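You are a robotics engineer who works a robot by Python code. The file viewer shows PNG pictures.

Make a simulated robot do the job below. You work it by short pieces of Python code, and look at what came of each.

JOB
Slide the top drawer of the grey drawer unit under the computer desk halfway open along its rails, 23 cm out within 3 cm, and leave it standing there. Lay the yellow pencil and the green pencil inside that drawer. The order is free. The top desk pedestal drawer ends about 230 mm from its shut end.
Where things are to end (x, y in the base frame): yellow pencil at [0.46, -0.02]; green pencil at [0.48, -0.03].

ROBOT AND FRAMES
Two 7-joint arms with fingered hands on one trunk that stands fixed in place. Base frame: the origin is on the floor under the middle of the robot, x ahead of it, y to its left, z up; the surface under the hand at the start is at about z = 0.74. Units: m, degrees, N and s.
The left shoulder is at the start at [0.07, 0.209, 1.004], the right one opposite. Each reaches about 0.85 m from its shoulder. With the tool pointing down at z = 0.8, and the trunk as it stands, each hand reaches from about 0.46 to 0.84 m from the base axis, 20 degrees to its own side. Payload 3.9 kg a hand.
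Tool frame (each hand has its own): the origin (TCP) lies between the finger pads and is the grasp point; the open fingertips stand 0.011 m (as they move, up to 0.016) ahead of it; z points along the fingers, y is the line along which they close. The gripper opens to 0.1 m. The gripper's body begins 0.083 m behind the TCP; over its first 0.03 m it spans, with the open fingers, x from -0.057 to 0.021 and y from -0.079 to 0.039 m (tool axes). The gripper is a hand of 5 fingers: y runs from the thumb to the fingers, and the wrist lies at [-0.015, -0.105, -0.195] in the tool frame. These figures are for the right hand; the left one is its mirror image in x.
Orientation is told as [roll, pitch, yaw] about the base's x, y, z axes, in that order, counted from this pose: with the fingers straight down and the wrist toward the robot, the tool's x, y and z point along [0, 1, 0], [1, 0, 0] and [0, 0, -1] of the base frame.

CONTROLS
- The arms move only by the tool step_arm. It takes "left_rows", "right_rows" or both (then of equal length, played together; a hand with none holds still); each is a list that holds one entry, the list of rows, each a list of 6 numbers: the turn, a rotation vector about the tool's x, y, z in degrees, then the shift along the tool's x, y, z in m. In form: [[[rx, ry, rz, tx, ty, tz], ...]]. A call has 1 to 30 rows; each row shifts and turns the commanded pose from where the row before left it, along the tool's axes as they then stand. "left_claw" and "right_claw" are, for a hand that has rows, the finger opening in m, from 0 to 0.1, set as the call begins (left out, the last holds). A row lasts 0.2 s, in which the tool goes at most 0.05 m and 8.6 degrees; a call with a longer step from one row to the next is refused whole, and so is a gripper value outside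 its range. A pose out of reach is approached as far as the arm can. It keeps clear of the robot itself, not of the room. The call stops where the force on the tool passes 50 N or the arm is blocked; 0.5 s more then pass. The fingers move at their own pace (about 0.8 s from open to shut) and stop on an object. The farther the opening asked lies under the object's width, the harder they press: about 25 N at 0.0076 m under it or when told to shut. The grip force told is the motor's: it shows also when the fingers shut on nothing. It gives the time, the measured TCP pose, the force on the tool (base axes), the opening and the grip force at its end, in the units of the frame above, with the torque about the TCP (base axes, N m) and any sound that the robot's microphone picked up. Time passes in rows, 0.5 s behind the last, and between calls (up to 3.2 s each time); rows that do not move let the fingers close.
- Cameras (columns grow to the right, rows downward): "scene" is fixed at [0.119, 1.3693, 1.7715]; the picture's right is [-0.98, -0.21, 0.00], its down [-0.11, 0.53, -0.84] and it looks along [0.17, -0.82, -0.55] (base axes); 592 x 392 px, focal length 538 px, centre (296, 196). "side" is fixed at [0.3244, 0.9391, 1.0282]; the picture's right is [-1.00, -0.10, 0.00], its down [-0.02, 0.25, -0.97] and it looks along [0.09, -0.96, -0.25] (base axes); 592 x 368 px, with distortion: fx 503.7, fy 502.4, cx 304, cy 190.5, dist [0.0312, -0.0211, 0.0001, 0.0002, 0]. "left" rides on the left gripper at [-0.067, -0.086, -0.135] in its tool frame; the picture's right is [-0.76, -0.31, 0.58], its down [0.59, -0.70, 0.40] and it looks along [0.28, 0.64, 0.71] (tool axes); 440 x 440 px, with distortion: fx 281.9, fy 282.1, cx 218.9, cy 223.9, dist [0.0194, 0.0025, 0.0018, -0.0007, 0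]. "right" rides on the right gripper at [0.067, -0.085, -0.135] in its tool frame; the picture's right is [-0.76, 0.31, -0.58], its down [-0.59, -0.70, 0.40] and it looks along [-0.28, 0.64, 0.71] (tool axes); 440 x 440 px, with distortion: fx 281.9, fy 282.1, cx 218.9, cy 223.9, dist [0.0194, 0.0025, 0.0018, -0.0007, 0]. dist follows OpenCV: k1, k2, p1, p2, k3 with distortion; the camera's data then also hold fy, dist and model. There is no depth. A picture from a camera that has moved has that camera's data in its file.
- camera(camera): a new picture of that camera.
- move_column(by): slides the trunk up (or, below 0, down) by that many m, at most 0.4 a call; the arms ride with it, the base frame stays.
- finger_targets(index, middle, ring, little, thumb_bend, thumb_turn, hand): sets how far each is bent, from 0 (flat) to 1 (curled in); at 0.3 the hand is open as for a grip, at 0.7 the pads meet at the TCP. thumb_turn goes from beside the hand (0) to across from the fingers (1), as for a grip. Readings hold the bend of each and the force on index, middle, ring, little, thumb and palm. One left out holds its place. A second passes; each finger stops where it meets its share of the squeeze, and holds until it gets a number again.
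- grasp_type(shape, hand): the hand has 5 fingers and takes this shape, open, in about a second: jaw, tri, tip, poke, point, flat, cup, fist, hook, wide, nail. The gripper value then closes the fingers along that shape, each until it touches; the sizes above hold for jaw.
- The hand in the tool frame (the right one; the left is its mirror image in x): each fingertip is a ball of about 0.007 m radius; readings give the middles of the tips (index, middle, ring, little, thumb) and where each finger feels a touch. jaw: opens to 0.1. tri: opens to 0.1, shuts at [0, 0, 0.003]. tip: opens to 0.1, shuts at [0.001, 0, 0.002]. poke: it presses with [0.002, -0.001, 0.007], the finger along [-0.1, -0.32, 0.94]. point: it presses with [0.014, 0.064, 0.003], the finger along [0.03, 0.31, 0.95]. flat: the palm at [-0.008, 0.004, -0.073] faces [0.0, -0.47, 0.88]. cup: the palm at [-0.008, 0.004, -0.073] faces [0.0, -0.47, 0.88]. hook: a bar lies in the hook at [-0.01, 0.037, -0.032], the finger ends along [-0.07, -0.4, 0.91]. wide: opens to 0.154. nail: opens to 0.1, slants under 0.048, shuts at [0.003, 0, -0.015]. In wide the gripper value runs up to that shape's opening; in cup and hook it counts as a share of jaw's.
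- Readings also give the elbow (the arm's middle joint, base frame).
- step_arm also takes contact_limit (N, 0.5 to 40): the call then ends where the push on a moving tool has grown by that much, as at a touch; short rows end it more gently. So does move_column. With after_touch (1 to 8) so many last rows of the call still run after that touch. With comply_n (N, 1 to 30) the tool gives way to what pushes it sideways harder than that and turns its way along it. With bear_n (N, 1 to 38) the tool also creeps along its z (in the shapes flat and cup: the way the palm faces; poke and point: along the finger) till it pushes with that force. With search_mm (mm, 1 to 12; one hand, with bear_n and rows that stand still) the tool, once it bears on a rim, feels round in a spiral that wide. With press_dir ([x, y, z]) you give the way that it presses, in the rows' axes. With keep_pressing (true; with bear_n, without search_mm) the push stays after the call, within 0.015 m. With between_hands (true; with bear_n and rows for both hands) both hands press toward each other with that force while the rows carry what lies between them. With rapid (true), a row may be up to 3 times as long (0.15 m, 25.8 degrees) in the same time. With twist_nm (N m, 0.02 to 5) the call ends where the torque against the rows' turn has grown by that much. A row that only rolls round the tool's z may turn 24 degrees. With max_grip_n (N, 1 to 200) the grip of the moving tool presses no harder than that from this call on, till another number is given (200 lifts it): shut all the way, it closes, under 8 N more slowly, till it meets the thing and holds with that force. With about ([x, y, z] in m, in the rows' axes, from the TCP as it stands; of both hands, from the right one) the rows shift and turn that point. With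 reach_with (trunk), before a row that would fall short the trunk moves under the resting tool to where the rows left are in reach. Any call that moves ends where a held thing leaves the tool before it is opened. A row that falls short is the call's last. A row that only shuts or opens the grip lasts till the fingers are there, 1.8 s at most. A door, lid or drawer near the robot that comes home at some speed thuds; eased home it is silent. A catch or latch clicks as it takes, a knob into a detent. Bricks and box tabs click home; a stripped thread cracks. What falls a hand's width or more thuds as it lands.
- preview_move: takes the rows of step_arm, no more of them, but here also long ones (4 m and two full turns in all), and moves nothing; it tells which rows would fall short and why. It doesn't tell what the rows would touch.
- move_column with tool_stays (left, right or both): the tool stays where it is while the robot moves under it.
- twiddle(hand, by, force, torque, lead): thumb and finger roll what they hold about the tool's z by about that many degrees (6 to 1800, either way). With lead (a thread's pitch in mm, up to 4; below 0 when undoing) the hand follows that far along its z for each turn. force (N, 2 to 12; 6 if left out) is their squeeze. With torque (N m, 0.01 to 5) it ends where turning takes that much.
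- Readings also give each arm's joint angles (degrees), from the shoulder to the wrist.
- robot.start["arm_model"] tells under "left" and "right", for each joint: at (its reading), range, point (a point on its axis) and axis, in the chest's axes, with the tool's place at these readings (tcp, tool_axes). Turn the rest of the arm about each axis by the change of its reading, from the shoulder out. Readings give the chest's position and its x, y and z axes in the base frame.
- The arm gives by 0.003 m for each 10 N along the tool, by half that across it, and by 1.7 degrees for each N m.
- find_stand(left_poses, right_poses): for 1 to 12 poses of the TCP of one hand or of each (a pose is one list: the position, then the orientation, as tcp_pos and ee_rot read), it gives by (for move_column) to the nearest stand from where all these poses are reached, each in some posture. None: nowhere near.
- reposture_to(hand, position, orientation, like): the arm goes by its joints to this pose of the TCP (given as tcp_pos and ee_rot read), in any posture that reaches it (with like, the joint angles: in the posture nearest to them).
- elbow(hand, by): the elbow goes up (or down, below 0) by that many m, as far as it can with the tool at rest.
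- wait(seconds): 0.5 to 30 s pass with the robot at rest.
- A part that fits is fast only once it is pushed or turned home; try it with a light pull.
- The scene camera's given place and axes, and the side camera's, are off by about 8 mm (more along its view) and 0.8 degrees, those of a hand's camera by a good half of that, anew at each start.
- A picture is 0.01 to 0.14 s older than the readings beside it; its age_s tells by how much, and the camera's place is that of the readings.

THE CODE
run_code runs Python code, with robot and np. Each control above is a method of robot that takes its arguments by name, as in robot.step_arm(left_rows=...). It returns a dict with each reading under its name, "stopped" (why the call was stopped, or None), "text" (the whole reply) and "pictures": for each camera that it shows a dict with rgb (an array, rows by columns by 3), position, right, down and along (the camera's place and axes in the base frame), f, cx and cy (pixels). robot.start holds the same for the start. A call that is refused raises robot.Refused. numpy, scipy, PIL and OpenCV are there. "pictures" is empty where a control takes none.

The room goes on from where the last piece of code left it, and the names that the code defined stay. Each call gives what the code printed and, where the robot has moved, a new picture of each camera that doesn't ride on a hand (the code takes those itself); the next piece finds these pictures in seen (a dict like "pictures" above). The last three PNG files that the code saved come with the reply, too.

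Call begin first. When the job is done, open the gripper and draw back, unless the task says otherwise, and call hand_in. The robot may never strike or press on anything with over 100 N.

Request:
begin()

```text
The code runs in /workdir/runs/start0.
time: 0.0
left_tcp_pos: [0.5417, 0.2395, 0.9885]
left_ee_rot: [0.0, 0.0, 0.0]
left_ft_force: [0.0, 0.0, 0.3]
left_ft_torque: [0.03, 0.01, 0.0]
left_gripper_width: 0.0998
left_grasp_force: 0.0
left_shape: jaw
left_bend: [0.3, 0.3, 0.3, 0.3, 0.3, 0.98]
left_finger forces: [0.1, 0.1, 0.0, 0.0, 0.1, 0.0]
left_fingertips: [[-0.0057, 0.0546, 0.0], [0.011, 0.0575, 0.0036], [0.028, 0.0581, -0.0001], [0.0429, 0.0542, -0.0207], [-0.0002, -0.0584, 0.0025]]
left_joint angles: [166.0, 50.7, 29.1, 109.8, 87.6, 66.4, -156.7]
left_elbow: [0.142, 0.4216, 1.1871]
right_tcp_pos: [0.5464, -0.2578, 0.9958]
right_ee_rot: [0.0, 0.0, 0.0]
right_ft_force: [-0.4, 0.8, -0.6]
right_ft_torque: [-0.02, -0.02, 0.01]
right_gripper_width: 0.1
right_grasp_force: 0.1
right_shape: jaw
right_bend: [0.3, 0.3, 0.3, 0.3, 0.3, 0.98]
right_finger forces: [0.0, 0.0, 0.0, 0.1, 0.0, 0.0]
right_fingertips: [[0.0054, 0.0552, -0.0004], [-0.0119, 0.0563, 0.0045], [-0.0274, 0.0566, -0.0007], [-0.0434, 0.053, -0.0205], [0.0005, -0.0576, 0.0025]]
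right_joint angles: [169.6, -18.6, -23.0, 107.2, 60.4, -47.5, -30.7]
right_elbow: [0.1458, -0.1269, 1.2708]
trunk travel left (down, up): [-0.645, 0.195]
chest position: [-0.0001, 0.0003, 1.004]
chest axes: [[1.0, 0.0, 0.0], [0.0, 1.0, 0.0], [0.0, 0.0, 1.0]]
at 0 s; pictures: scene, side
```

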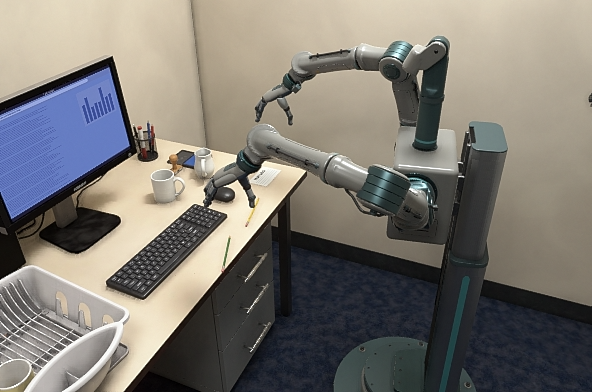

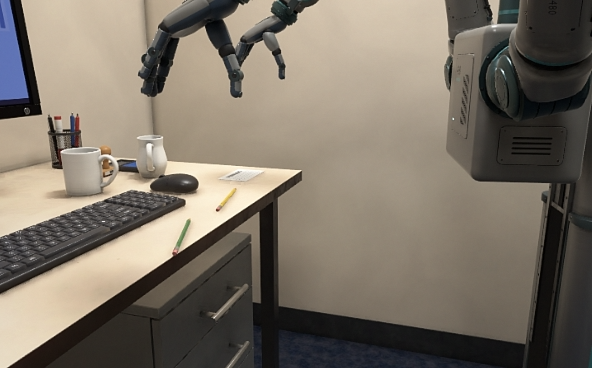

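```python
import numpy as np, cv2, json
from PIL import Image
print(robot.start.keys())
for k,v in robot.start['pictures'].items():
    print(k,{a:(b if a!='rgb' else b.shape) for a,b in v.items()})
print(robot.start['arm_model'])
def save(p,name,scale=2,crop=None):
    im=Image.fromarray(np.asarray(p['rgb']).astype(np.uint8))
    if crop: im=im.crop(crop)
    im=im.resize((int(im.width*scale),int(im.height*scale)),Image.LANCZOS)
    im.save(name)
L=robot.camera(camera='left'); R=robot.camera(camera='right')
print(L['text'])
pl=L['pictures']['left']; pr=R['pictures']['right']
print({a:(b if a!='rgb' else b.shape) for a,b in pl.items()})
save(pl,'l.png');save(pr,'r.png')
save(robot.start['pictures']['scene'],'s.png',4,(120,120,360,392))
```

```text
dict_keys(['stopped', 'text', 'time', 'left_tcp_pos', 'left_ee_rot', 'left_ft_force', 'left_ft_torque', 'left_gripper_width', 'left_grasp_force', 'left_shape', 'left_bend', 'left_finger forces', 'left_fingertips', 'left_joint angles', 'left_elbow', 'right_tcp_pos', 'right_ee_rot', 'right_ft_force', 'right_ft_torque', 'right_gripper_width', 'right_grasp_force', 'right_shape', 'right_bend', 'right_finger forces', 'right_fingertips', 'right_joint angles', 'right_elbow', 'trunk travel left (down, up)', 'chest position', 'chest axes', 'pictures', 'arm_model'])
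scene {'position': array([0.119 , 1.3693, 1.7715]), 'right': array([-0.9782, -0.2079,  0.    ]), 'down': array([-0.1135,  0.534 , -0.8378]), 'along': array([ 0.1742, -0.8195, -0.5459]), 'f': 538.5, 'cx': 296.0, 'cy': 196.0, 'age_s': 0.082, 'rgb': (392, 592, 3)}
right {'position': array([ 0.4632, -0.1915,  1.1294]), 'right': array([ 0.305 , -0.7572,  0.5775]), 'down': array([-0.7033, -0.5881, -0.3995]), 'along': array([ 0.6421, -0.2843, -0.712 ]), 'f': 281.9, 'cx': 218.9, 'cy': 223.9, 'fy': 282.1, 'dist': array([ 0.0194,  0.0025,  0.0018, -0.0007,  0.    ]), 'model': 'radial', 'age_s': 0.021, 'rgb': (440, 440, 3)}
left {'position': array([0.4551, 0.1722, 1.122 ]), 'right': array([-0.3074, -0.7577, -0.5756]), 'down': array([-0.7038,  0.5882, -0.3984]), 'along': array([ 0.6404,  0.2826, -0.7141]), 'f': 281.9, 'cx': 218.9, 'cy': 223.9, 'fy': 282.1, 'dist': array([ 0.0194,  0.0025,  0.0018, -0.0007,  0.    ]), 'model': 'radial', 'age_s': 0.049, 'rgb': (440, 440, 3)}
side {'position': array([0.3244, 0.9391, 1.0282]), 'right': array([-0.9954, -0.0961,  0.    ]), 'down': array([-0.0241,  0.2494, -0.9681]), 'along': array([ 0.093 , -0.9636, -0.2505]), 'f': 503.7, 'cx': 304.0, 'cy': 190.5, 'fy': 502.4, 'dist': array([ 0.0312, -0.0211,  0.0001,  0.0002,  0.    ]), 'model': 'radial', 'age_s': 0.072, 'rgb': (368, 592, 3)}
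{'left': {'at': [166.04, 50.66, 29.1, 109.79, 87.6, 66.36, -156.69], 'range': [[-66.0, 170.0], [-23.0, 147.0], [-147.0, 147.0], [2.0, 144.0], [-164.0, 164.0], [-164.0, 164.0], [-172.0, 172.0]], 'point': [[0.07, 0.1395, 0.0], [0.07, 0.2087, 0.0], [0.0832, 0.2756, 0.0532], [0.1419, 0.4224, 0.1818], [0.2452, 0.3814, 0.1938], [0.4357, 0.255, 0.1793], [0.4688, 0.255, 0.1354]], 'axis': [[0.0, -1.0, 0.0], [-0.9705, 0.0, 0.2412], [-0.1529, -0.7734, -0.6152], [0.309, 0.5539, -0.7731], [-0.8315, 0.552, 0.0631], [-0.0276, 0.7953, 0.6056], [-0.602, 0.0, 0.7985]], 'slides': [False, False, False, False, False, False, False], 'tcp': [0.5409, 0.24, -0.0156], 'tool_axes': [[-0.0002, 1.0, -0.0001], [1.0, 0.0002, 0.0002], [0.0002, -0.0001, -1.0]]}, 'right': {'at': [169.6, -18.6, -22.98, 107.16, 60.4, -47.54, -30.73], 'range': [[-66.0, 170.0], [-23.0, 147.0], [-147.0, 147.0], [2.0, 144.0], [-164.0, 164.0], [-164.0, 164.0], [-172.0, 172.0]], 'point': [[0.07, -0.1395, 0.0], [0.07, -0.2087, 0.0], [0.0848, -0.1812, 0.0806], [0.1468, -0.1278, 0.2673], [0.25, -0.1703, 0.2592], [0.4415, -0.2728, 0.1866], [0.4746, -0.2729, 0.1427]], 'axis': [[0.0, -1.0, 0.0], [0.9836, 0.0, -0.1806], [0.1711, 0.3189, 0.9322], [0.331, 0.8725, -0.3593], [0.8362, -0.4477, -0.3168], [-0.0526, -0.7444, -0.6657], [0.6018, -0.0002, -0.7987]], 'slides': [False, False, False, False, False, False, False], 'tcp': [0.5467, -0.2579, -0.0083], 'tool_axes': [[0.0003, 1.0, -0.0001], [1.0, -0.0003, 0.0], [0.0, -0.0001, -1.0]]}}
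taken
{'position': array([0.4551, 0.1722, 1.122 ]), 'right': array([-0.3074, -0.7577, -0.5756]), 'down': array([-0.7038,  0.5882, -0.3984]), 'along': array([ 0.6404,  0.2826, -0.7141]), 'f': 281.9, 'cx': 218.9, 'cy': 223.9, 'fy': 282.1, 'dist': array([ 0.0194,  0.0025,  0.0018, -0.0007,  0.    ]), 'model': 'radial', 'age_s': 0.049, 'rgb': (440, 440, 3)}
at 0 s; pictures: l.png, r.png, s.png
```

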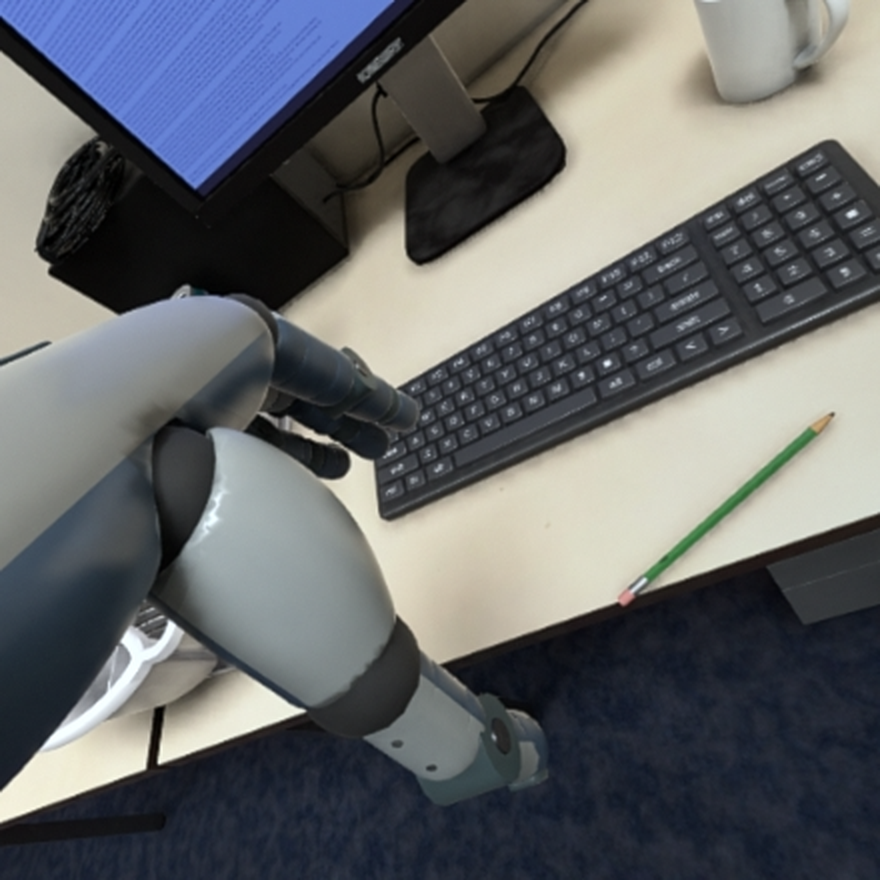

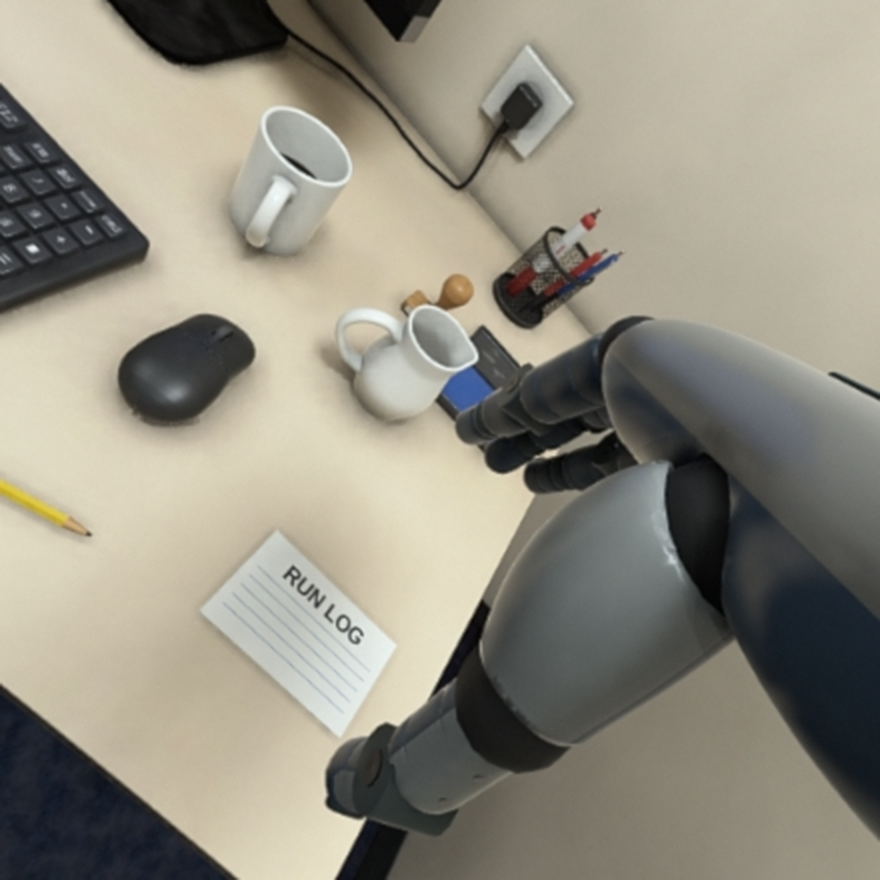

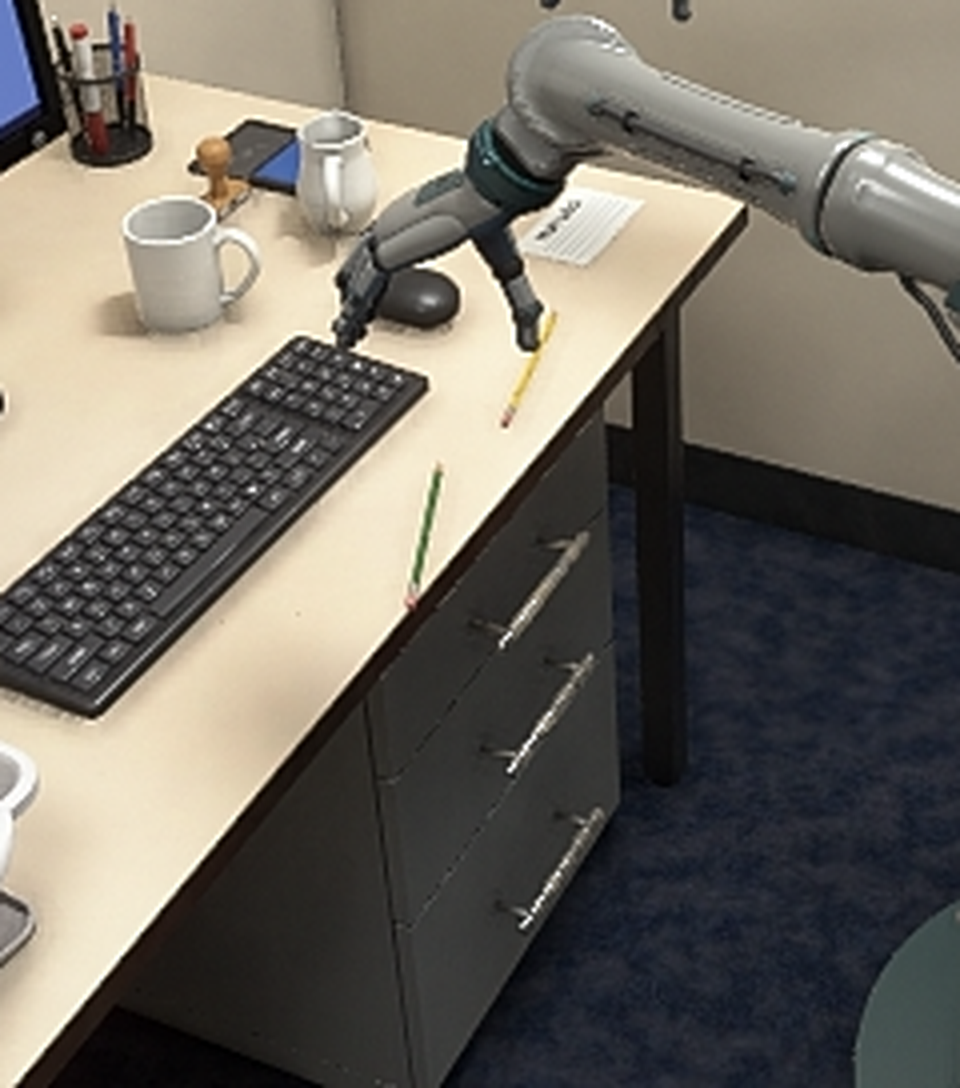

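```python
from scipy.spatial.transform import Rotation as Rot
def ray(p,u,v):
    K=np.array([[p['f'],0,p['cx']],[0,p.get('fy',p['f']),p['cy']],[0,0,1.]])
    d=np.array(p.get('dist',np.zeros(5)),float)
    n=cv2.undistortPoints(np.array([[[u,v]]],float),K,d)[0,0]
    w=n[0]*np.array(p['right'])+n[1]*np.array(p['down'])+np.array(p['along'])
    return np.array(p['position']),w/np.linalg.norm(w)
def onz(p,u,v,z):
    o,w=ray(p,u,v); return o+w*(z-o[2])/w[2]
def proj(p,X):
    X=np.atleast_2d(X)-np.array(p['position'])
    c=np.stack([X@p['right'],X@p['down'],X@p['along']],1)
    K=np.array([[p['f'],0,p['cx']],[0,p.get('fy',p['f']),p['cy']],[0,0,1.]])
    d=np.array(p.get('dist',np.zeros(5)),float)
    return cv2.projectPoints(c,np.zeros(3),np.zeros(3),K,d)[0][:,0]
def tri(obs):
    A=np.zeros((3,3));b=np.zeros(3)
    rs=[ray(*o) for o in obs]
    for o,w in rs:
        M=np.eye(3)-np.outer(w,w);A+=M;b+=M@o
    X=np.linalg.solve(A,b)
    return X,[float(np.linalg.norm(np.cross(X-o,w))) for o,w in rs]
S0=robot.start['pictures']['scene'];D0=robot.start['pictures']['side']
save(D0,'d.png',4,(110,150,330,368))
save(S0,'s.png',8,(200,230,300,370))
np.set_printoptions(precision=4,suppress=True)
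```

```text
at 0 s; pictures: d.png, s.png
```

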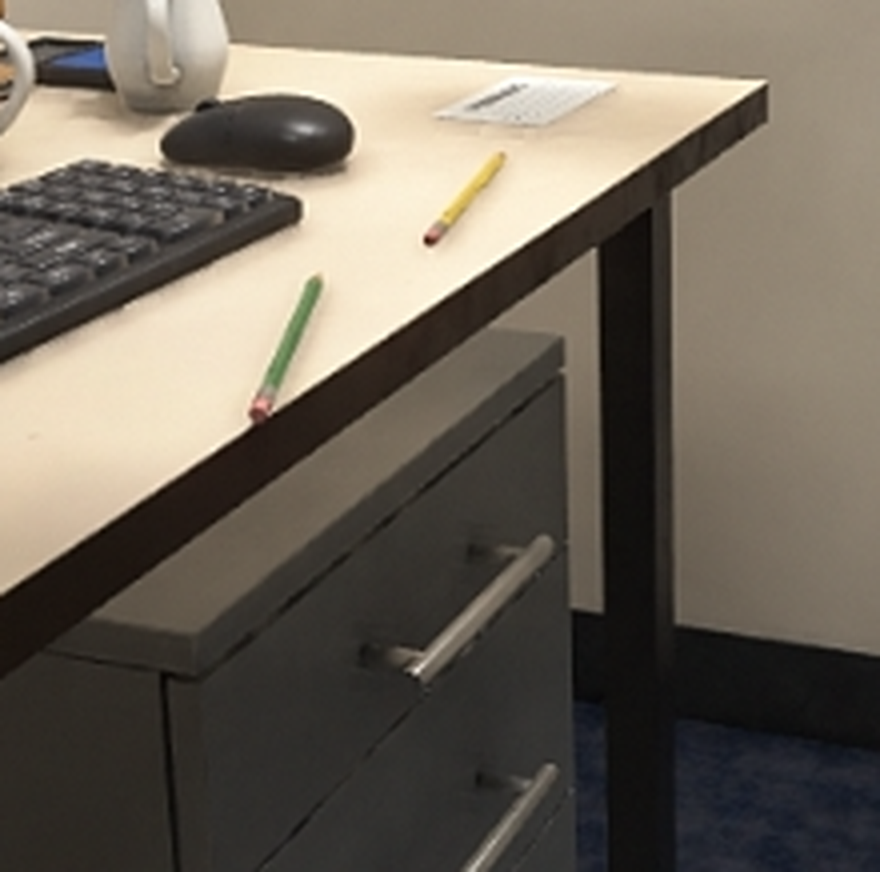

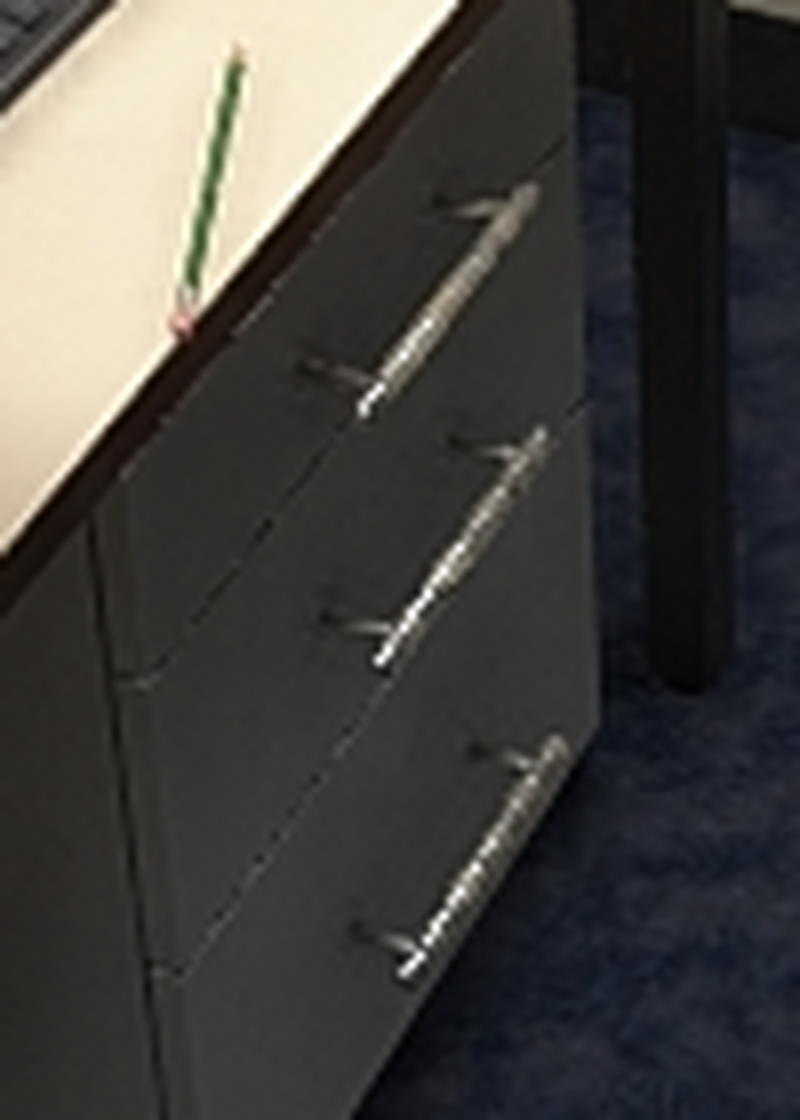

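```python
def s8(x,y): return (S0,200+x/8-.5,230+y/8-.5)
def s4(x,y): return (S0,120+x/4-.5,120+y/4-.5)
def d4(x,y): return (D0,110+x/4-.5,150+y/4-.5)
def l2(x,y): return (pl,x/2-.5,y/2-.5)
def r2(x,y): return (pr,x/2-.5,y/2-.5)
print('handle near',tri([s8(365,410),d4(415,675)]))
print('handle far',tri([s8(530,188),d4(547,541)]))
print('post near base',tri([s8(305,365),d4(368,655)]))
print('post far base',tri([s8(440,202),d4(475,550)]))
print('green eraser',tri([s8(180,330),d4(259,412),l2(623,601)]))
print('green tip',tri([s8(240,45),d4(319,273),l2(834,413)]))
print('yellow tip',tri([s4(555,312),d4(504,152),r2(91,535)]))
print('yellow eraser',tri([s4(505,425),d4(430,240)]))
print('desk corner',tri([s4(746,205),d4(767,81)]))
print('cab top corner near', onz(*l2(804,623),0.6), tri([l2(804,623),d4(195,640)]))
for z in (0.74,):
    print('edge',onz(*l2(880,513),z),onz(*l2(445,665),z),onz(*l2(0,820),z),onz(*r2(0,686),z),onz(*r2(232,878),z))
    print('green',onz(*l2(623,601),z+.004),onz(*l2(834,413),z+.004))
    print('yellow',onz(*r2(91,535),z+.004),onz(*r2(0,487),z+.004))
```

```text
handle near (array([0.5786, 0.0689, 0.5395]), [0.00738528371158287, 0.007385283711582992])
handle far (array([ 0.5493, -0.0965,  0.5338]), [0.006537109749316098, 0.006537109749315852])
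post near base (array([0.6122, 0.0412, 0.5341]), [0.005763855337558566, 0.0057638553375585055])
post far base (array([ 0.5846, -0.0724,  0.5384]), [0.006523684900951332, 0.00652368490095117])
green eraser (array([0.5841, 0.2468, 0.7417]), [0.0092741161495262, 0.006104640626879115, 0.0037397558935461763])
green tip (array([0.6158, 0.077 , 0.742 ]), [0.010198316640816291, 0.0063169527569412855, 0.004433229048956839])
yellow tip (array([ 0.5838, -0.1578,  0.7389]), [0.009331974428547163, 0.008220973469183114, 0.002692505654540848])
yellow eraser (array([0.5698, 0.0467, 0.7547]), [0.005616940965088098, 0.005616940965088227])
desk corner (array([ 0.4501, -0.3438,  0.7496]), [0.005421869998592572, 0.005421869998592681])
cab top corner near [0.5543 0.1617 0.6   ] (array([0.5986, 0.1765, 0.6115]), [0.04800378627579587, 0.04800378627579613])
edge [0.558  0.0966 0.74  ] [0.6165 0.3905 0.74  ] [0.7586 1.0575 0.74  ] [ 0.4986 -0.1761  0.74  ] [ 0.4656 -0.3356  0.74  ]
green [0.5868 0.2448 0.744 ] [0.6188 0.0744 0.744 ]
yellow [ 0.5831 -0.1608  0.744 ] [ 0.5812 -0.1073  0.744 ]
at 0 s; pictures: none, as the robot has not moved
```

```python
R0=np.array([[0,1,0],[1,0,0],[0,0,-1.]]).T
def RM(rpy): return Rot.from_euler('xyz',rpy,degrees=True).as_matrix()@R0
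def RPY(R): return Rot.from_matrix(R@R0.T).as_euler('xyz',degrees=True)
ST=dict(robot.start)
def upd(r):
    for k,v in r.items():
        if k!='pictures': ST[k]=v
    return r
def pose(h): return np.array(ST[h+'_tcp_pos'],float),RM(ST[h+'_ee_rot'])
def mkrows(p0,Ra,p1,Rb,ds=0.03,da=6.,n=None):
    rv=Rot.from_matrix(Ra.T@Rb).as_rotvec()
    if n is None: n=max(1,int(np.ceil(np.linalg.norm(p1-p0)/ds-1e-9)),int(np.ceil(np.degrees(np.linalg.norm(rv))/da-1e-9)))
    rows=[];Rc=Ra.copy()
    for i in range(n):
        t=Rc.T@((p1-p0)/n)
        rows.append([float(a) for a in list(np.degrees(rv)/n)+list(t)])
        Rc=Rc@Rot.from_rotvec(rv/n).as_matrix()
    return rows
def path(h,wps,ds=0.03,da=6.,start=None):
    p,R=pose(h) if start is None else start
    rows=[]
    for q,o in wps:
        q=np.array(q,float);Rb=R if o is None else (RM(o) if np.ndim(o)==1 else o)
        rows+=mkrows(p,R,q,Rb,ds,da);p,R=q,Rb
    return rows
def show(h,r=None):
    print(h,'t',ST['time'],'stop',ST.get('stopped'),'pos',ST[h+'_tcp_pos'],'rot',ST[h+'_ee_rot'],'F',ST[h+'_ft_force'],'T',ST[h+'_ft_torque'],'w',ST[h+'_gripper_width'],'g',ST[h+'_grasp_force'],'ff',ST[h+'_finger forces'],'\n   q',ST[h+'_joint angles'],'elb',ST[h+'_elbow'],'chest',ST['chest position'])
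def step(h,rows,claw=None,**kw):
    a={h+'_rows':[rows]}
    if claw is not None: a[h+'_claw']=claw
    r=upd(robot.step_arm(**a,**kw)); return r
def go(h,wps,ds=0.03,da=6.,claw=None,quiet=False,**kw):
    rows=path(h,wps,ds,da)
    for i in range(0,len(rows),30):
        r=step(h,rows[i:i+30],claw,**kw)
        if r['stopped']: break
    if not quiet: show(h)
    return r
def prev(h,wps,start=None):
    rows=path(h,wps,0.1,20.,start)
    r=robot.preview_move(**{h+'_rows':[rows]}); print(len(rows),r['text']); return r
def cam(c):
    r=robot.camera(camera=c); return r['pictures'][c]
yaw=-11.7
nin=np.array([np.cos(np.radians(yaw)),np.sin(np.radians(yaw)),0]); tl=np.array([-nin[1],nin[0],0])
H=np.array([0.564,-0.014,0.537])
for pit in (-30,-45,-60,-75,-90):
    for h in('left','right'):
        ps=[list(H-nin*d)+[0,pit,yaw] for d in (0,0.1,0.23,0.28)]
        ps=[[float(a) for a in p] for p in ps]
        print(pit,h,robot.find_stand(**{h+'_poses':ps})['text'])
```

```text
-30 left by: 0.0
-30 right by: -0.1
-45 left by: -0.1
-45 right by: -0.1
-60 left by: -0.1
-60 right by: -0.1
-75 left by: -0.2
-75 right by: -0.2
-90 left by: -0.2
-90 right by: -0.3
at 0 s; pictures: scene, side
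```

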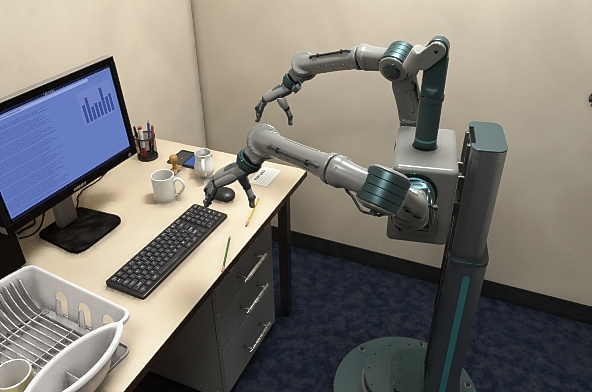

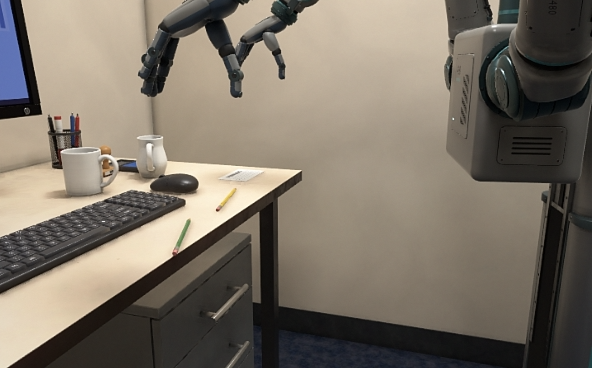

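```python
prev('left',[([0.44,0.2,0.92],[0,-15,yaw]),([0.42,0.12,0.72],[0,-35,yaw]),(H-nin*0.13+[0,0,0.04],[0,-45,yaw]),(H,[0,-45,yaw]),(H-nin*0.23,[0,-45,yaw]),(H-nin*0.29,[0,-45,yaw])])
prev('left',[([0.44,0.2,0.92],[0,-15,yaw]),([0.42,0.12,0.72],[0,-35,yaw]),(H-nin*0.13+[0,0,0.04],[0,-60,yaw]),(H,[0,-60,yaw]),(H-nin*0.23,[0,-60,yaw]),(H-nin*0.29,[0,-60,yaw])])
```

```text
13 left hand would fall short: row 2, 3, 4, 5, 6, 7, 8, 9, 10, 11, 12, 13 (row 2: joint 4 at its end (1 is at the shoulder); short by 0.012 m and 2.0 degrees; another posture of the arm reaches the last pose; with reach_with the robot looks for a place from which the rows are in reach)
left fingertips at the last pose, as now bent (base frame): [[0.316, 0.031, 0.576], [0.324, 0.047, 0.574], [0.325, 0.064, 0.578], [0.311, 0.082, 0.59], [0.241, 0.053, 0.494]]
13 left hand would fall short: row 2, 3, 4, 5, 6, 7, 8, 9, 10, 11, 12, 13 (row 2: joint 4 at its end (1 is at the shoulder); short by 0.012 m and 2.0 degrees; another posture of the arm reaches the last pose; with reach_with the robot looks for a place from which the rows are in reach)
left fingertips at the last pose, as now bent (base frame): [[0.305, 0.034, 0.585], [0.313, 0.049, 0.584], [0.314, 0.067, 0.587], [0.297, 0.085, 0.594], [0.254, 0.05, 0.485]]
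at 0 s; pictures: scene, side
```

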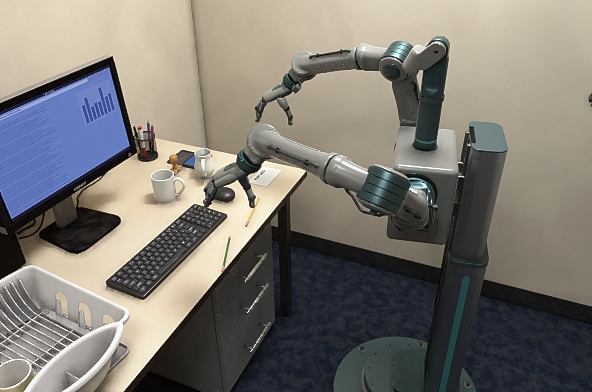

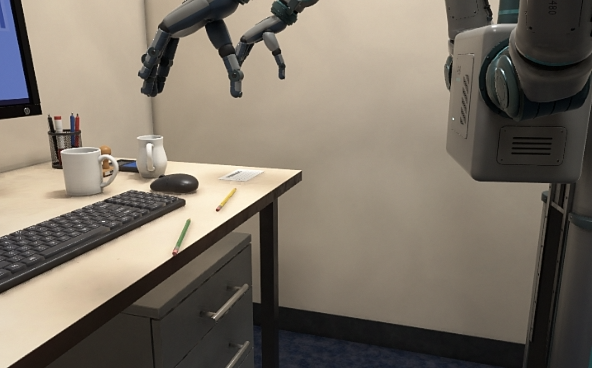

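```python
from scipy.optimize import least_squares
AM=robot.start['arm_model']
def fk(h,q,cz=None):
    m=AM[h]; cz=ST['chest position'][2] if cz is None else cz
    R=np.eye(3);t=np.zeros(3);pts=[]
    for i in range(7):
        p=np.array(m['point'][i]);a=np.array(m['axis'][i]);a=a/np.linalg.norm(a)
        pts.append(R@p+t)
        Ri=Rot.from_rotvec(a*np.radians(q[i]-m['at'][i])).as_matrix()
        t=R@(p-Ri@p)+t;R=R@Ri
    c=np.array([0,0,cz])
    return R@np.array(m['tcp'])+t+c,R@np.array(m['tool_axes']).T,np.array(pts)+c
def ik(h,p,R,q0,cz=None):
    lo,hi=np.array(AM[h]['range']).T
    def f(q):
        a,b,_=fk(h,q,cz)
        return np.r_[(a-p)*1000,np.degrees(Rot.from_matrix(b.T@R).as_rotvec())*3,(q-q0)*0.003]
    s=least_squares(f,np.clip(q0,lo+2.1,hi-2.1),bounds=(lo+2,hi-2),max_nfev=60)
    return s.x,np.linalg.norm(s.fun[:6])
def iks(h,p,o,cz=None,n=25,seed=0):
    rg=np.random.default_rng(seed);lo,hi=np.array(AM[h]['range']).T;out=[]
    for i in range(n):
        q,e=ik(h,np.array(p),RM(o),rg.uniform(lo,hi),cz)
        if e<1: out.append(q)
    out.sort(key=lambda q:-np.min(np.minimum(q-lo,hi-q)))
    for q in out: 
        P=fk(h,q,cz)[2]
        print(np.round(q).astype(int),'marg',int(np.min(np.minimum(q-lo,hi-q))),'elb',np.round(P[3],2),'wr',np.round(P[5],2))
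    return out
print(fk('left',ST['left_joint angles']))
for d in (0,0.23):
    print(d);iks('left',H-nin*d,[0,-60,yaw],0.88,n=16)
```

```text
(array([0.5407, 0.2401, 0.9879]), array([[-0.0005,  1.    , -0.0011],
       [ 1.    ,  0.0005, -0.0006],
       [-0.0006, -0.0012, -1.    ]]), array([[0.07  , 0.1395, 1.004 ],
       [0.07  , 0.2087, 1.004 ],
       [0.0832, 0.2756, 1.0571],
       [0.142 , 0.4225, 1.1856],
       [0.2453, 0.3815, 1.1975],
       [0.4358, 0.2551, 1.183 ],
       [0.4688, 0.2551, 1.139 ]]))
0
[ 58  28  68  95 -80  92 -84] marg 49 elb [0.29 0.32 0.73] wr [0.35 0.05 0.54]
[ 60  27  65  95 -79  95 -84] marg 49 elb [0.3  0.32 0.74] wr [0.35 0.05 0.54]
[ 33  31  99  95 -89  71 -86] marg 48 elb [0.21 0.33 0.66] wr [0.35 0.05 0.54]
[ 81  12  38  95 -66 114 -76] marg 34 elb [0.35 0.25 0.81] wr [0.35 0.05 0.54]
[ 18  27 116  95 -95  58 -86] marg 31 elb [0.17 0.32 0.63] wr [0.35 0.05 0.54]
[ 64  26  61  95 162 -98 156] marg 2 elb [0.31 0.31 0.75] wr [0.35 0.05 0.54]
[ -4   9 145  95  79 -30 120] marg 2 elb [0.08 0.24 0.59] wr [0.35 0.05 0.54]
0.23
[  46   39   52  121 -119  128 -114] marg 22 elb [0.23 0.37 0.7 ] wr [0.13 0.09 0.54]
[  47   38   51  121 -120  130 -114] marg 22 elb [0.23 0.37 0.7 ] wr [0.13 0.09 0.54]
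[  28   46   71  121 -118  109 -105] marg 22 elb [0.16 0.4  0.68] wr [0.13 0.09 0.54]
[  21   48   78  121 -119  103 -103] marg 22 elb [0.14 0.4  0.68] wr [0.13 0.09 0.54]
[ -12   46  112  121 -123   77  -91] marg 22 elb [0.04 0.4  0.66] wr [0.13 0.09 0.54]
[  51   35   47  121  162 -136  165] marg 2 elb [0.25 0.36 0.71] wr [0.13 0.09 0.54]
[ 147  145  -46  121 -133   58  -78] marg 2 elb [-0.05  0.36  0.66] wr [0.13 0.09 0.54]
[147 145 -46 121  78 -58 133] marg 2 elb [-0.05  0.36  0.66] wr [0.13 0.09 0.54]
[147 145 -46 121  78 -58 133] marg 2 elb [-0.05  0.36  0.66] wr [0.13 0.09 0.54]
at 0 s; pictures: none, as the robot has not moved
```

```python
for h in ('left','right'):
  for nm,p,o in (('green',[0.602,0.16,0.745],[0,0,10.6]),('yellow',[0.58,-0.07,0.745],[0,0,0]),('drawer',[0.46,-0.02,0.49],[0,0,yaw]),('above',[0.46,-0.02,0.80],[0,0,yaw])):
    print(h,nm);iks(h,p,o,1.004,n=8)
```

```text
left green
[ 116   40   47  104 -101  -61  104] marg 40 elb [0.29 0.38 1.09] wr [0.5  0.16 0.94]
[  70   49  104  104   16   90 -139] marg 32 elb [0.27 0.41 0.94] wr [0.5  0.16 0.94]
[139 -17  -3 104  39   0 -15] marg 6 elb [0.27 0.13 1.19] wr [0.5  0.16 0.94]
left yellow
[106  10  62  89 -94 -71 111] marg 32 elb [0.35 0.23 1.07] wr [ 0.47 -0.05  0.94]
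[  70   15  102   89    5  101 -140] marg 32 elb [0.34 0.25 0.91] wr [ 0.47 -0.05  0.94]
[129 -11  34  89  84  39 -93] marg 11 elb [0.3  0.14 1.16] wr [ 0.47 -0.05  0.94]
left drawer
[  42   27   90   94  -13   70 -121] marg 50 elb [0.25 0.31 0.8 ] wr [0.36 0.02 0.68]
[ 72  18  55  94   1  63 -90] marg 41 elb [0.33 0.28 0.9 ] wr [0.36 0.02 0.68]
[ 85   6  38  94   9  57 -70] marg 29 elb [0.35 0.22 0.95] wr [0.36 0.02 0.68]
left above
[143  12  43 124  63  45 -89] marg 19 elb [0.26 0.25 1.22] wr [0.36 0.02 0.99]
[136  19  49 124  57  55 -95] marg 19 elb [0.28 0.28 1.19] wr [0.36 0.02 0.99]
[  76   35  101  124   12  108 -141] marg 19 elb [0.32 0.35 0.95] wr [0.36 0.02 0.99]
right green
[  69   -2  106   69    7   91 -150] marg 21 elb [ 0.34 -0.17  0.91] wr [0.5  0.13 0.94]
[103  -6  62  69 -88 -61  93] marg 17 elb [ 0.35 -0.15  1.05] wr [0.5  0.13 0.94]
[ 113  -13   47   69   79   49 -115] marg 10 elb [ 0.33 -0.12  1.09] wr [0.5  0.13 0.94]
right yellow
[ 116   31   50  105 -101  -59  104] marg 38 elb [ 0.31 -0.34  1.1 ] wr [ 0.47 -0.09  0.94]
[  69   40  104  105   13   93 -142] marg 29 elb [ 0.3  -0.37  0.92] wr [ 0.47 -0.09  0.94]
[142 -21   7 105  56   2 -35] marg 2 elb [ 0.26 -0.1   1.2 ] wr [ 0.47 -0.08  0.94]
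right drawer
[  31   26  102   94  -27   89 -117] marg 44 elb [ 0.22 -0.31  0.78] wr [ 0.35 -0.01  0.68]
[ 68  20  59  94  -1  82 -84] marg 43 elb [ 0.32 -0.28  0.88] wr [ 0.35 -0.01  0.68]
[ 72  17  54  94   3  80 -79] marg 40 elb [ 0.33 -0.27  0.9 ] wr [ 0.35 -0.01  0.68]
[ 76  14  49  94   6  77 -74] marg 37 elb [ 0.34 -0.26  0.92] wr [ 0.35 -0.01  0.68]
[ 79  12  45  94   9  75 -70] marg 34 elb [ 0.35 -0.25  0.93] wr [ 0.35 -0.01  0.68]
right above
[131  22  53 125  53  77 -87] marg 19 elb [ 0.29 -0.29  1.17] wr [ 0.35 -0.01  0.99]
[133  20  51 125  55  75 -85] marg 19 elb [ 0.28 -0.29  1.18] wr [ 0.35 -0.01  0.99]
[  79   35   98  125    1  128 -131] marg 19 elb [ 0.32 -0.35  0.96] wr [ 0.35 -0.01  0.99]
at 0 s; pictures: none, as the robot has not moved
```

```python
r=upd(robot.elbow(hand='left',by=-0.2));show('left')
prev('left',[([0.50,0.18,0.82],[0,0,yaw]),([0.43,0.14,0.80],[0,0,yaw]),([0.42,0.10,0.68],[0,-20,yaw]),(H-nin*0.13+[0,0,0.04],[0,-45,yaw]),(H,[0,-45,yaw]),(H-nin*0.23,[0,-45,yaw]),(H-nin*0.29,[0,-45,yaw])])
```

```text
left t 2.1 stop None pos [0.5418, 0.2396, 0.9883] rot [0.0, 0.0, 0.0] F [0.0, -0.2, 0.9] T [0.02, -0.01, -0.01] w 0.0998 g 0.0 ff [0.0, 0.1, 0.0, 0.0, 0.0, 0.0] 
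   q [101.2, 66.1, 107.0, 109.9, 44.8, 105.4, -170.8] elb [0.2065, 0.4605, 1.0438] chest [0.0, 0.0004, 1.0044]
13 left hand would fall short: row 4, 5, 6 (row 4: joint 4 at its end (1 is at the shoulder); short by 0.049 m and 8.0 degrees; another posture of the arm reaches the last pose; with reach_with the robot looks for a place from which the rows are in reach)
left fingertips at the last pose, as now bent (base frame): [[0.316, 0.031, 0.576], [0.324, 0.047, 0.574], [0.325, 0.064, 0.578], [0.311, 0.082, 0.59], [0.241, 0.053, 0.494]]
at 2 s; pictures: scene, side
```

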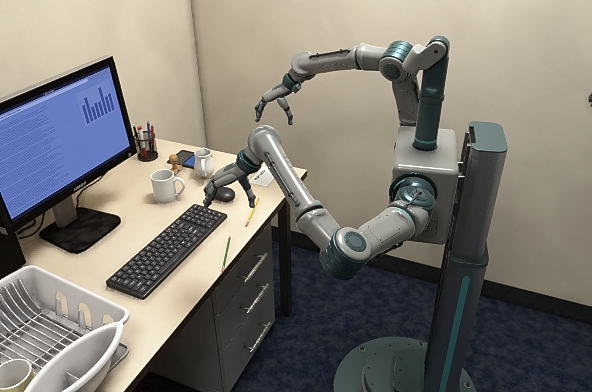

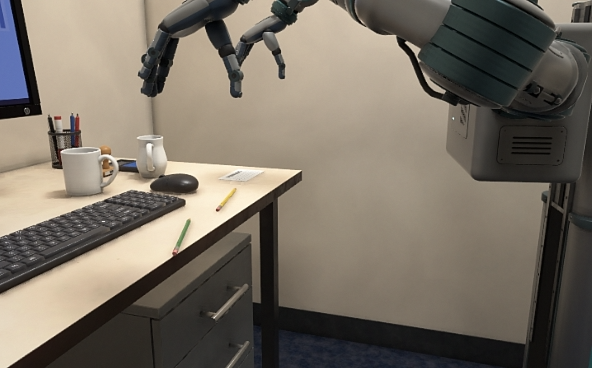

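```python
W=[([0.52,0.10,0.85],[0,0,yaw]),([0.45,0.02,0.82],[0,0,yaw]),([0.44,0.02,0.70],[0,-10,yaw]),(H-nin*0.13+[0,0,0.06],[0,-35,yaw]),(H,[0,-50,yaw]),(H-nin*0.23,[0,-50,yaw]),(H-nin*0.29,[0,-50,yaw])]
prev('left',W)
```

```text
14 every row is in reach
left fingertips at the last pose, as now bent (base frame): [[0.313, 0.032, 0.579], [0.32, 0.048, 0.578], [0.321, 0.065, 0.581], [0.306, 0.083, 0.592], [0.245, 0.052, 0.49]]
at 2 s; pictures: scene, side
```

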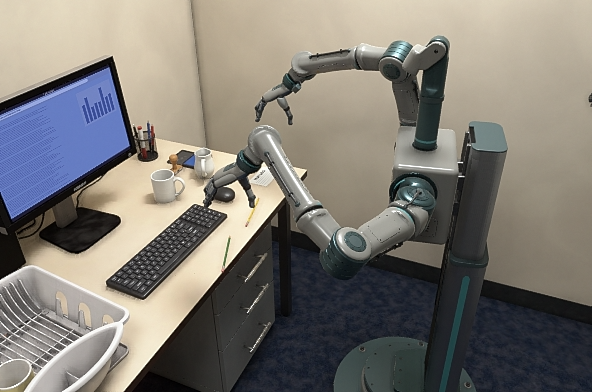

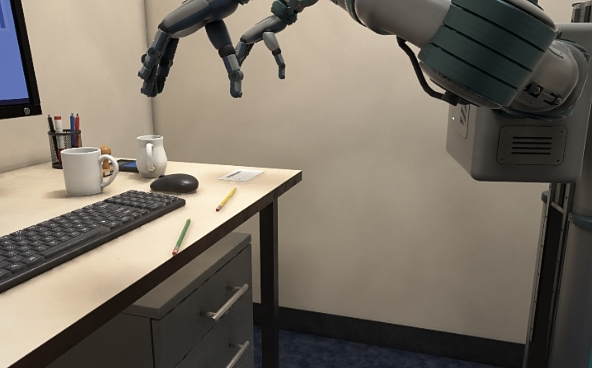

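```python
go('left',[([0.52,0.10,0.85],[0,0,yaw])]);A1=cam('left')
go('left',[([0.44,0.01,0.82],[0,0,yaw])]);A2=cam('left')
save(A1,'a.png');save(A2,'b.png')
```

```text
left t 3.9 stop None pos [0.5206, 0.0988, 0.8483] rot [0.2, 0.1, -11.7] F [-0.2, 0.4, -0.7] T [-0.01, 0.02, 0.02] w 0.0998 g 0.0 ff [0.0, 0.1, 0.1, 0.0, 0.1, 0.1] 
   q [84.2, 55.0, 102.6, 121.5, 33.7, 91.8, -151.6] elb [0.2596, 0.4283, 0.9948] chest [-0.0004, -0.0001, 1.0074]
left t 5.4 stop None pos [0.4384, 0.0101, 0.8217] rot [-0.3, -0.3, -11.4] F [-0.6, -0.2, 0.1] T [-0.02, 0.03, 0.03] w 0.0998 g 0.0 ff [0.1, 0.0, 0.0, 0.0, 0.1, 0.0] 
   q [85.4, 42.5, 96.4, 131.6, 20.8, 103.9, -135.3] elb [0.3026, 0.3811, 0.9895] chest [-0.0001, 0.0, 1.0038]
at 5 s; pictures: scene, side, a.png, b.png
```

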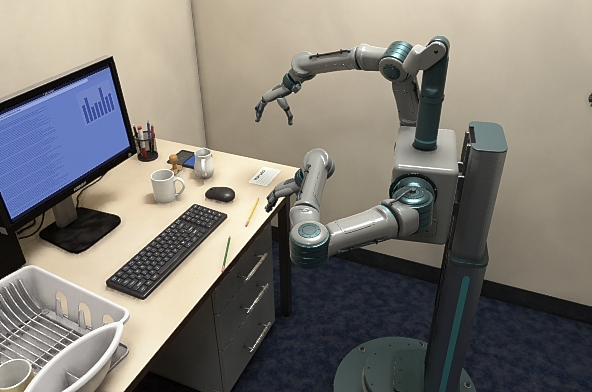

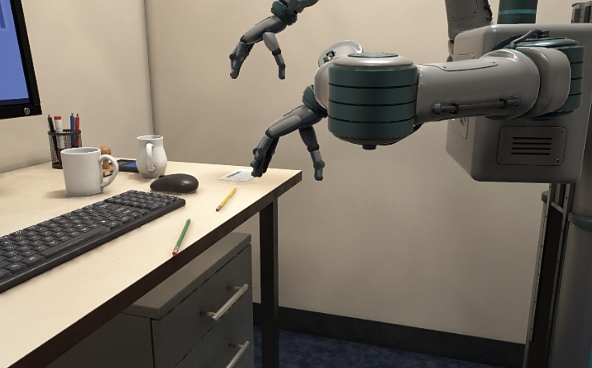

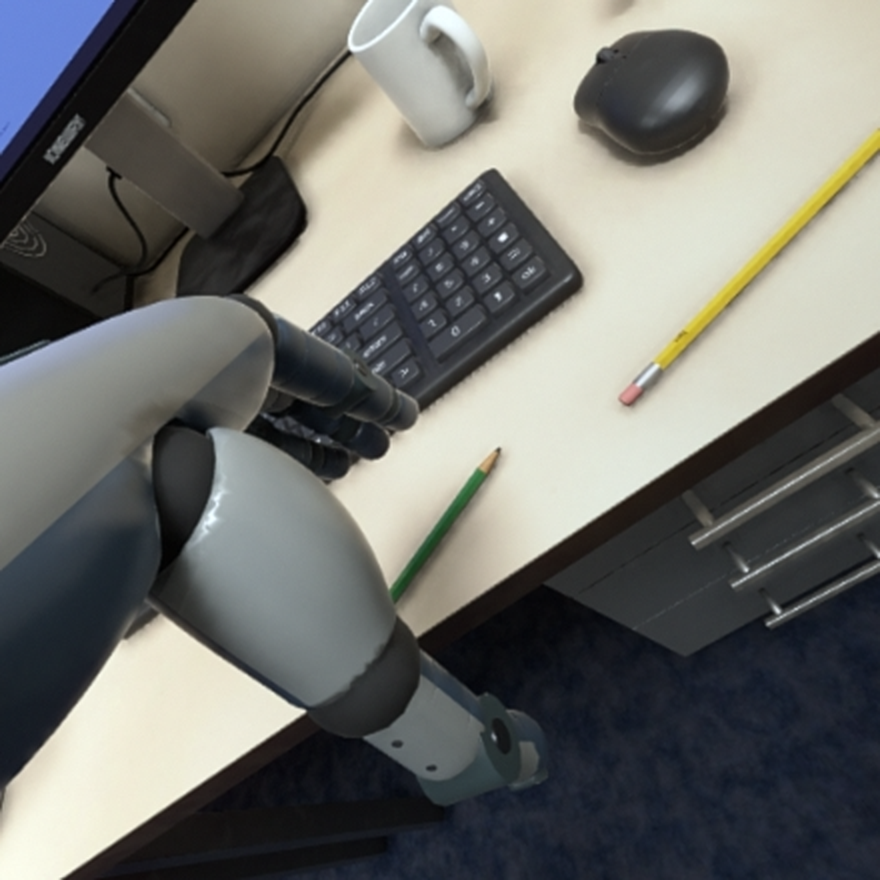

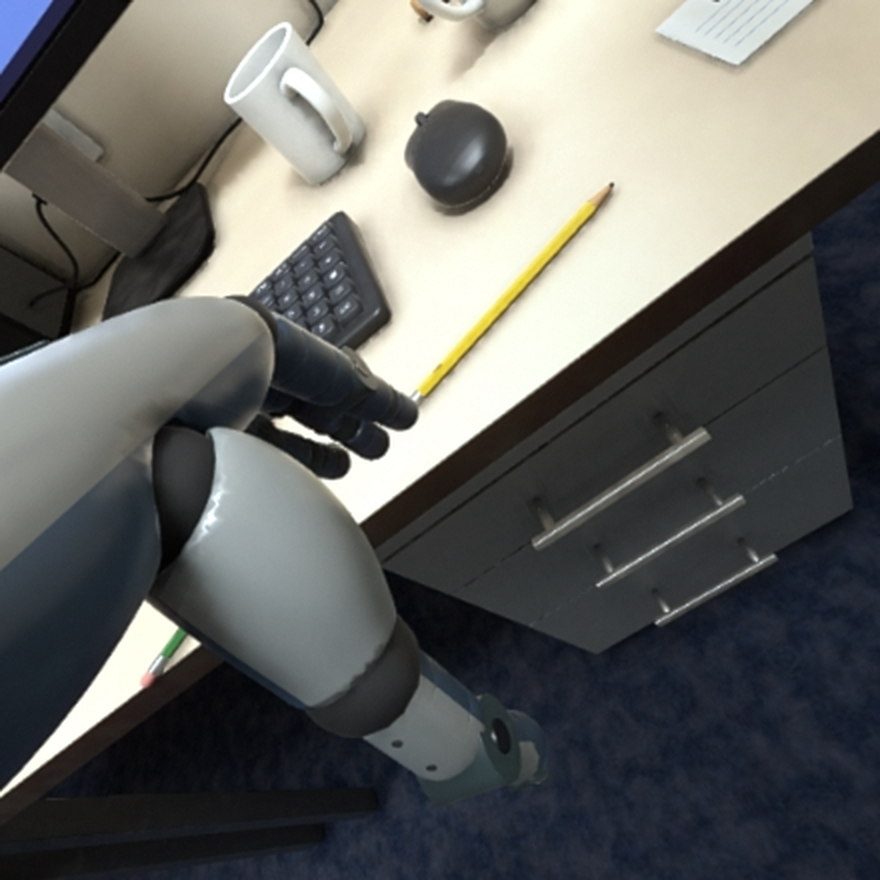

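```python
go('left',[([0.43,0.0,0.70],[0,-10,yaw])]);A3=cam('left')
go('left',[(H-nin*0.13+[0,0,0.06],[0,-35,yaw])]);A4=cam('left')
save(A3,'a.png');save(A4,'b.png')
```

```text
left t 6.7 stop None pos [0.4315, 0.0016, 0.6983] rot [0.2, -9.9, -11.7] F [0.0, -0.5, 0.1] T [-0.03, 0.0, 0.01] w 0.0998 g 0.0 ff [0.0, 0.1, 0.0, 0.0, 0.1, 0.0] 
   q [73.0, 41.3, 79.1, 132.0, -10.4, 94.7, -118.8] elb [0.2947, 0.3811, 0.9281] chest [-0.0007, 0.0003, 1.0018]
left t 8.2 stop None pos [0.4354, 0.0119, 0.5994] rot [-0.3, -34.9, -11.7] F [-0.4, -0.5, 0.7] T [-0.01, 0.02, -0.01] w 0.0998 g 0.1 ff [0.1, 0.0, 0.1, 0.0, 0.1, 0.0] 
   q [55.6, 37.9, 63.3, 116.7, -63.9, 94.0, -96.1] elb [0.2654, 0.366, 0.8562] chest [-0.0003, 0.0007, 1.0069]
at 8 s; pictures: scene, side, a.png, b.png
```

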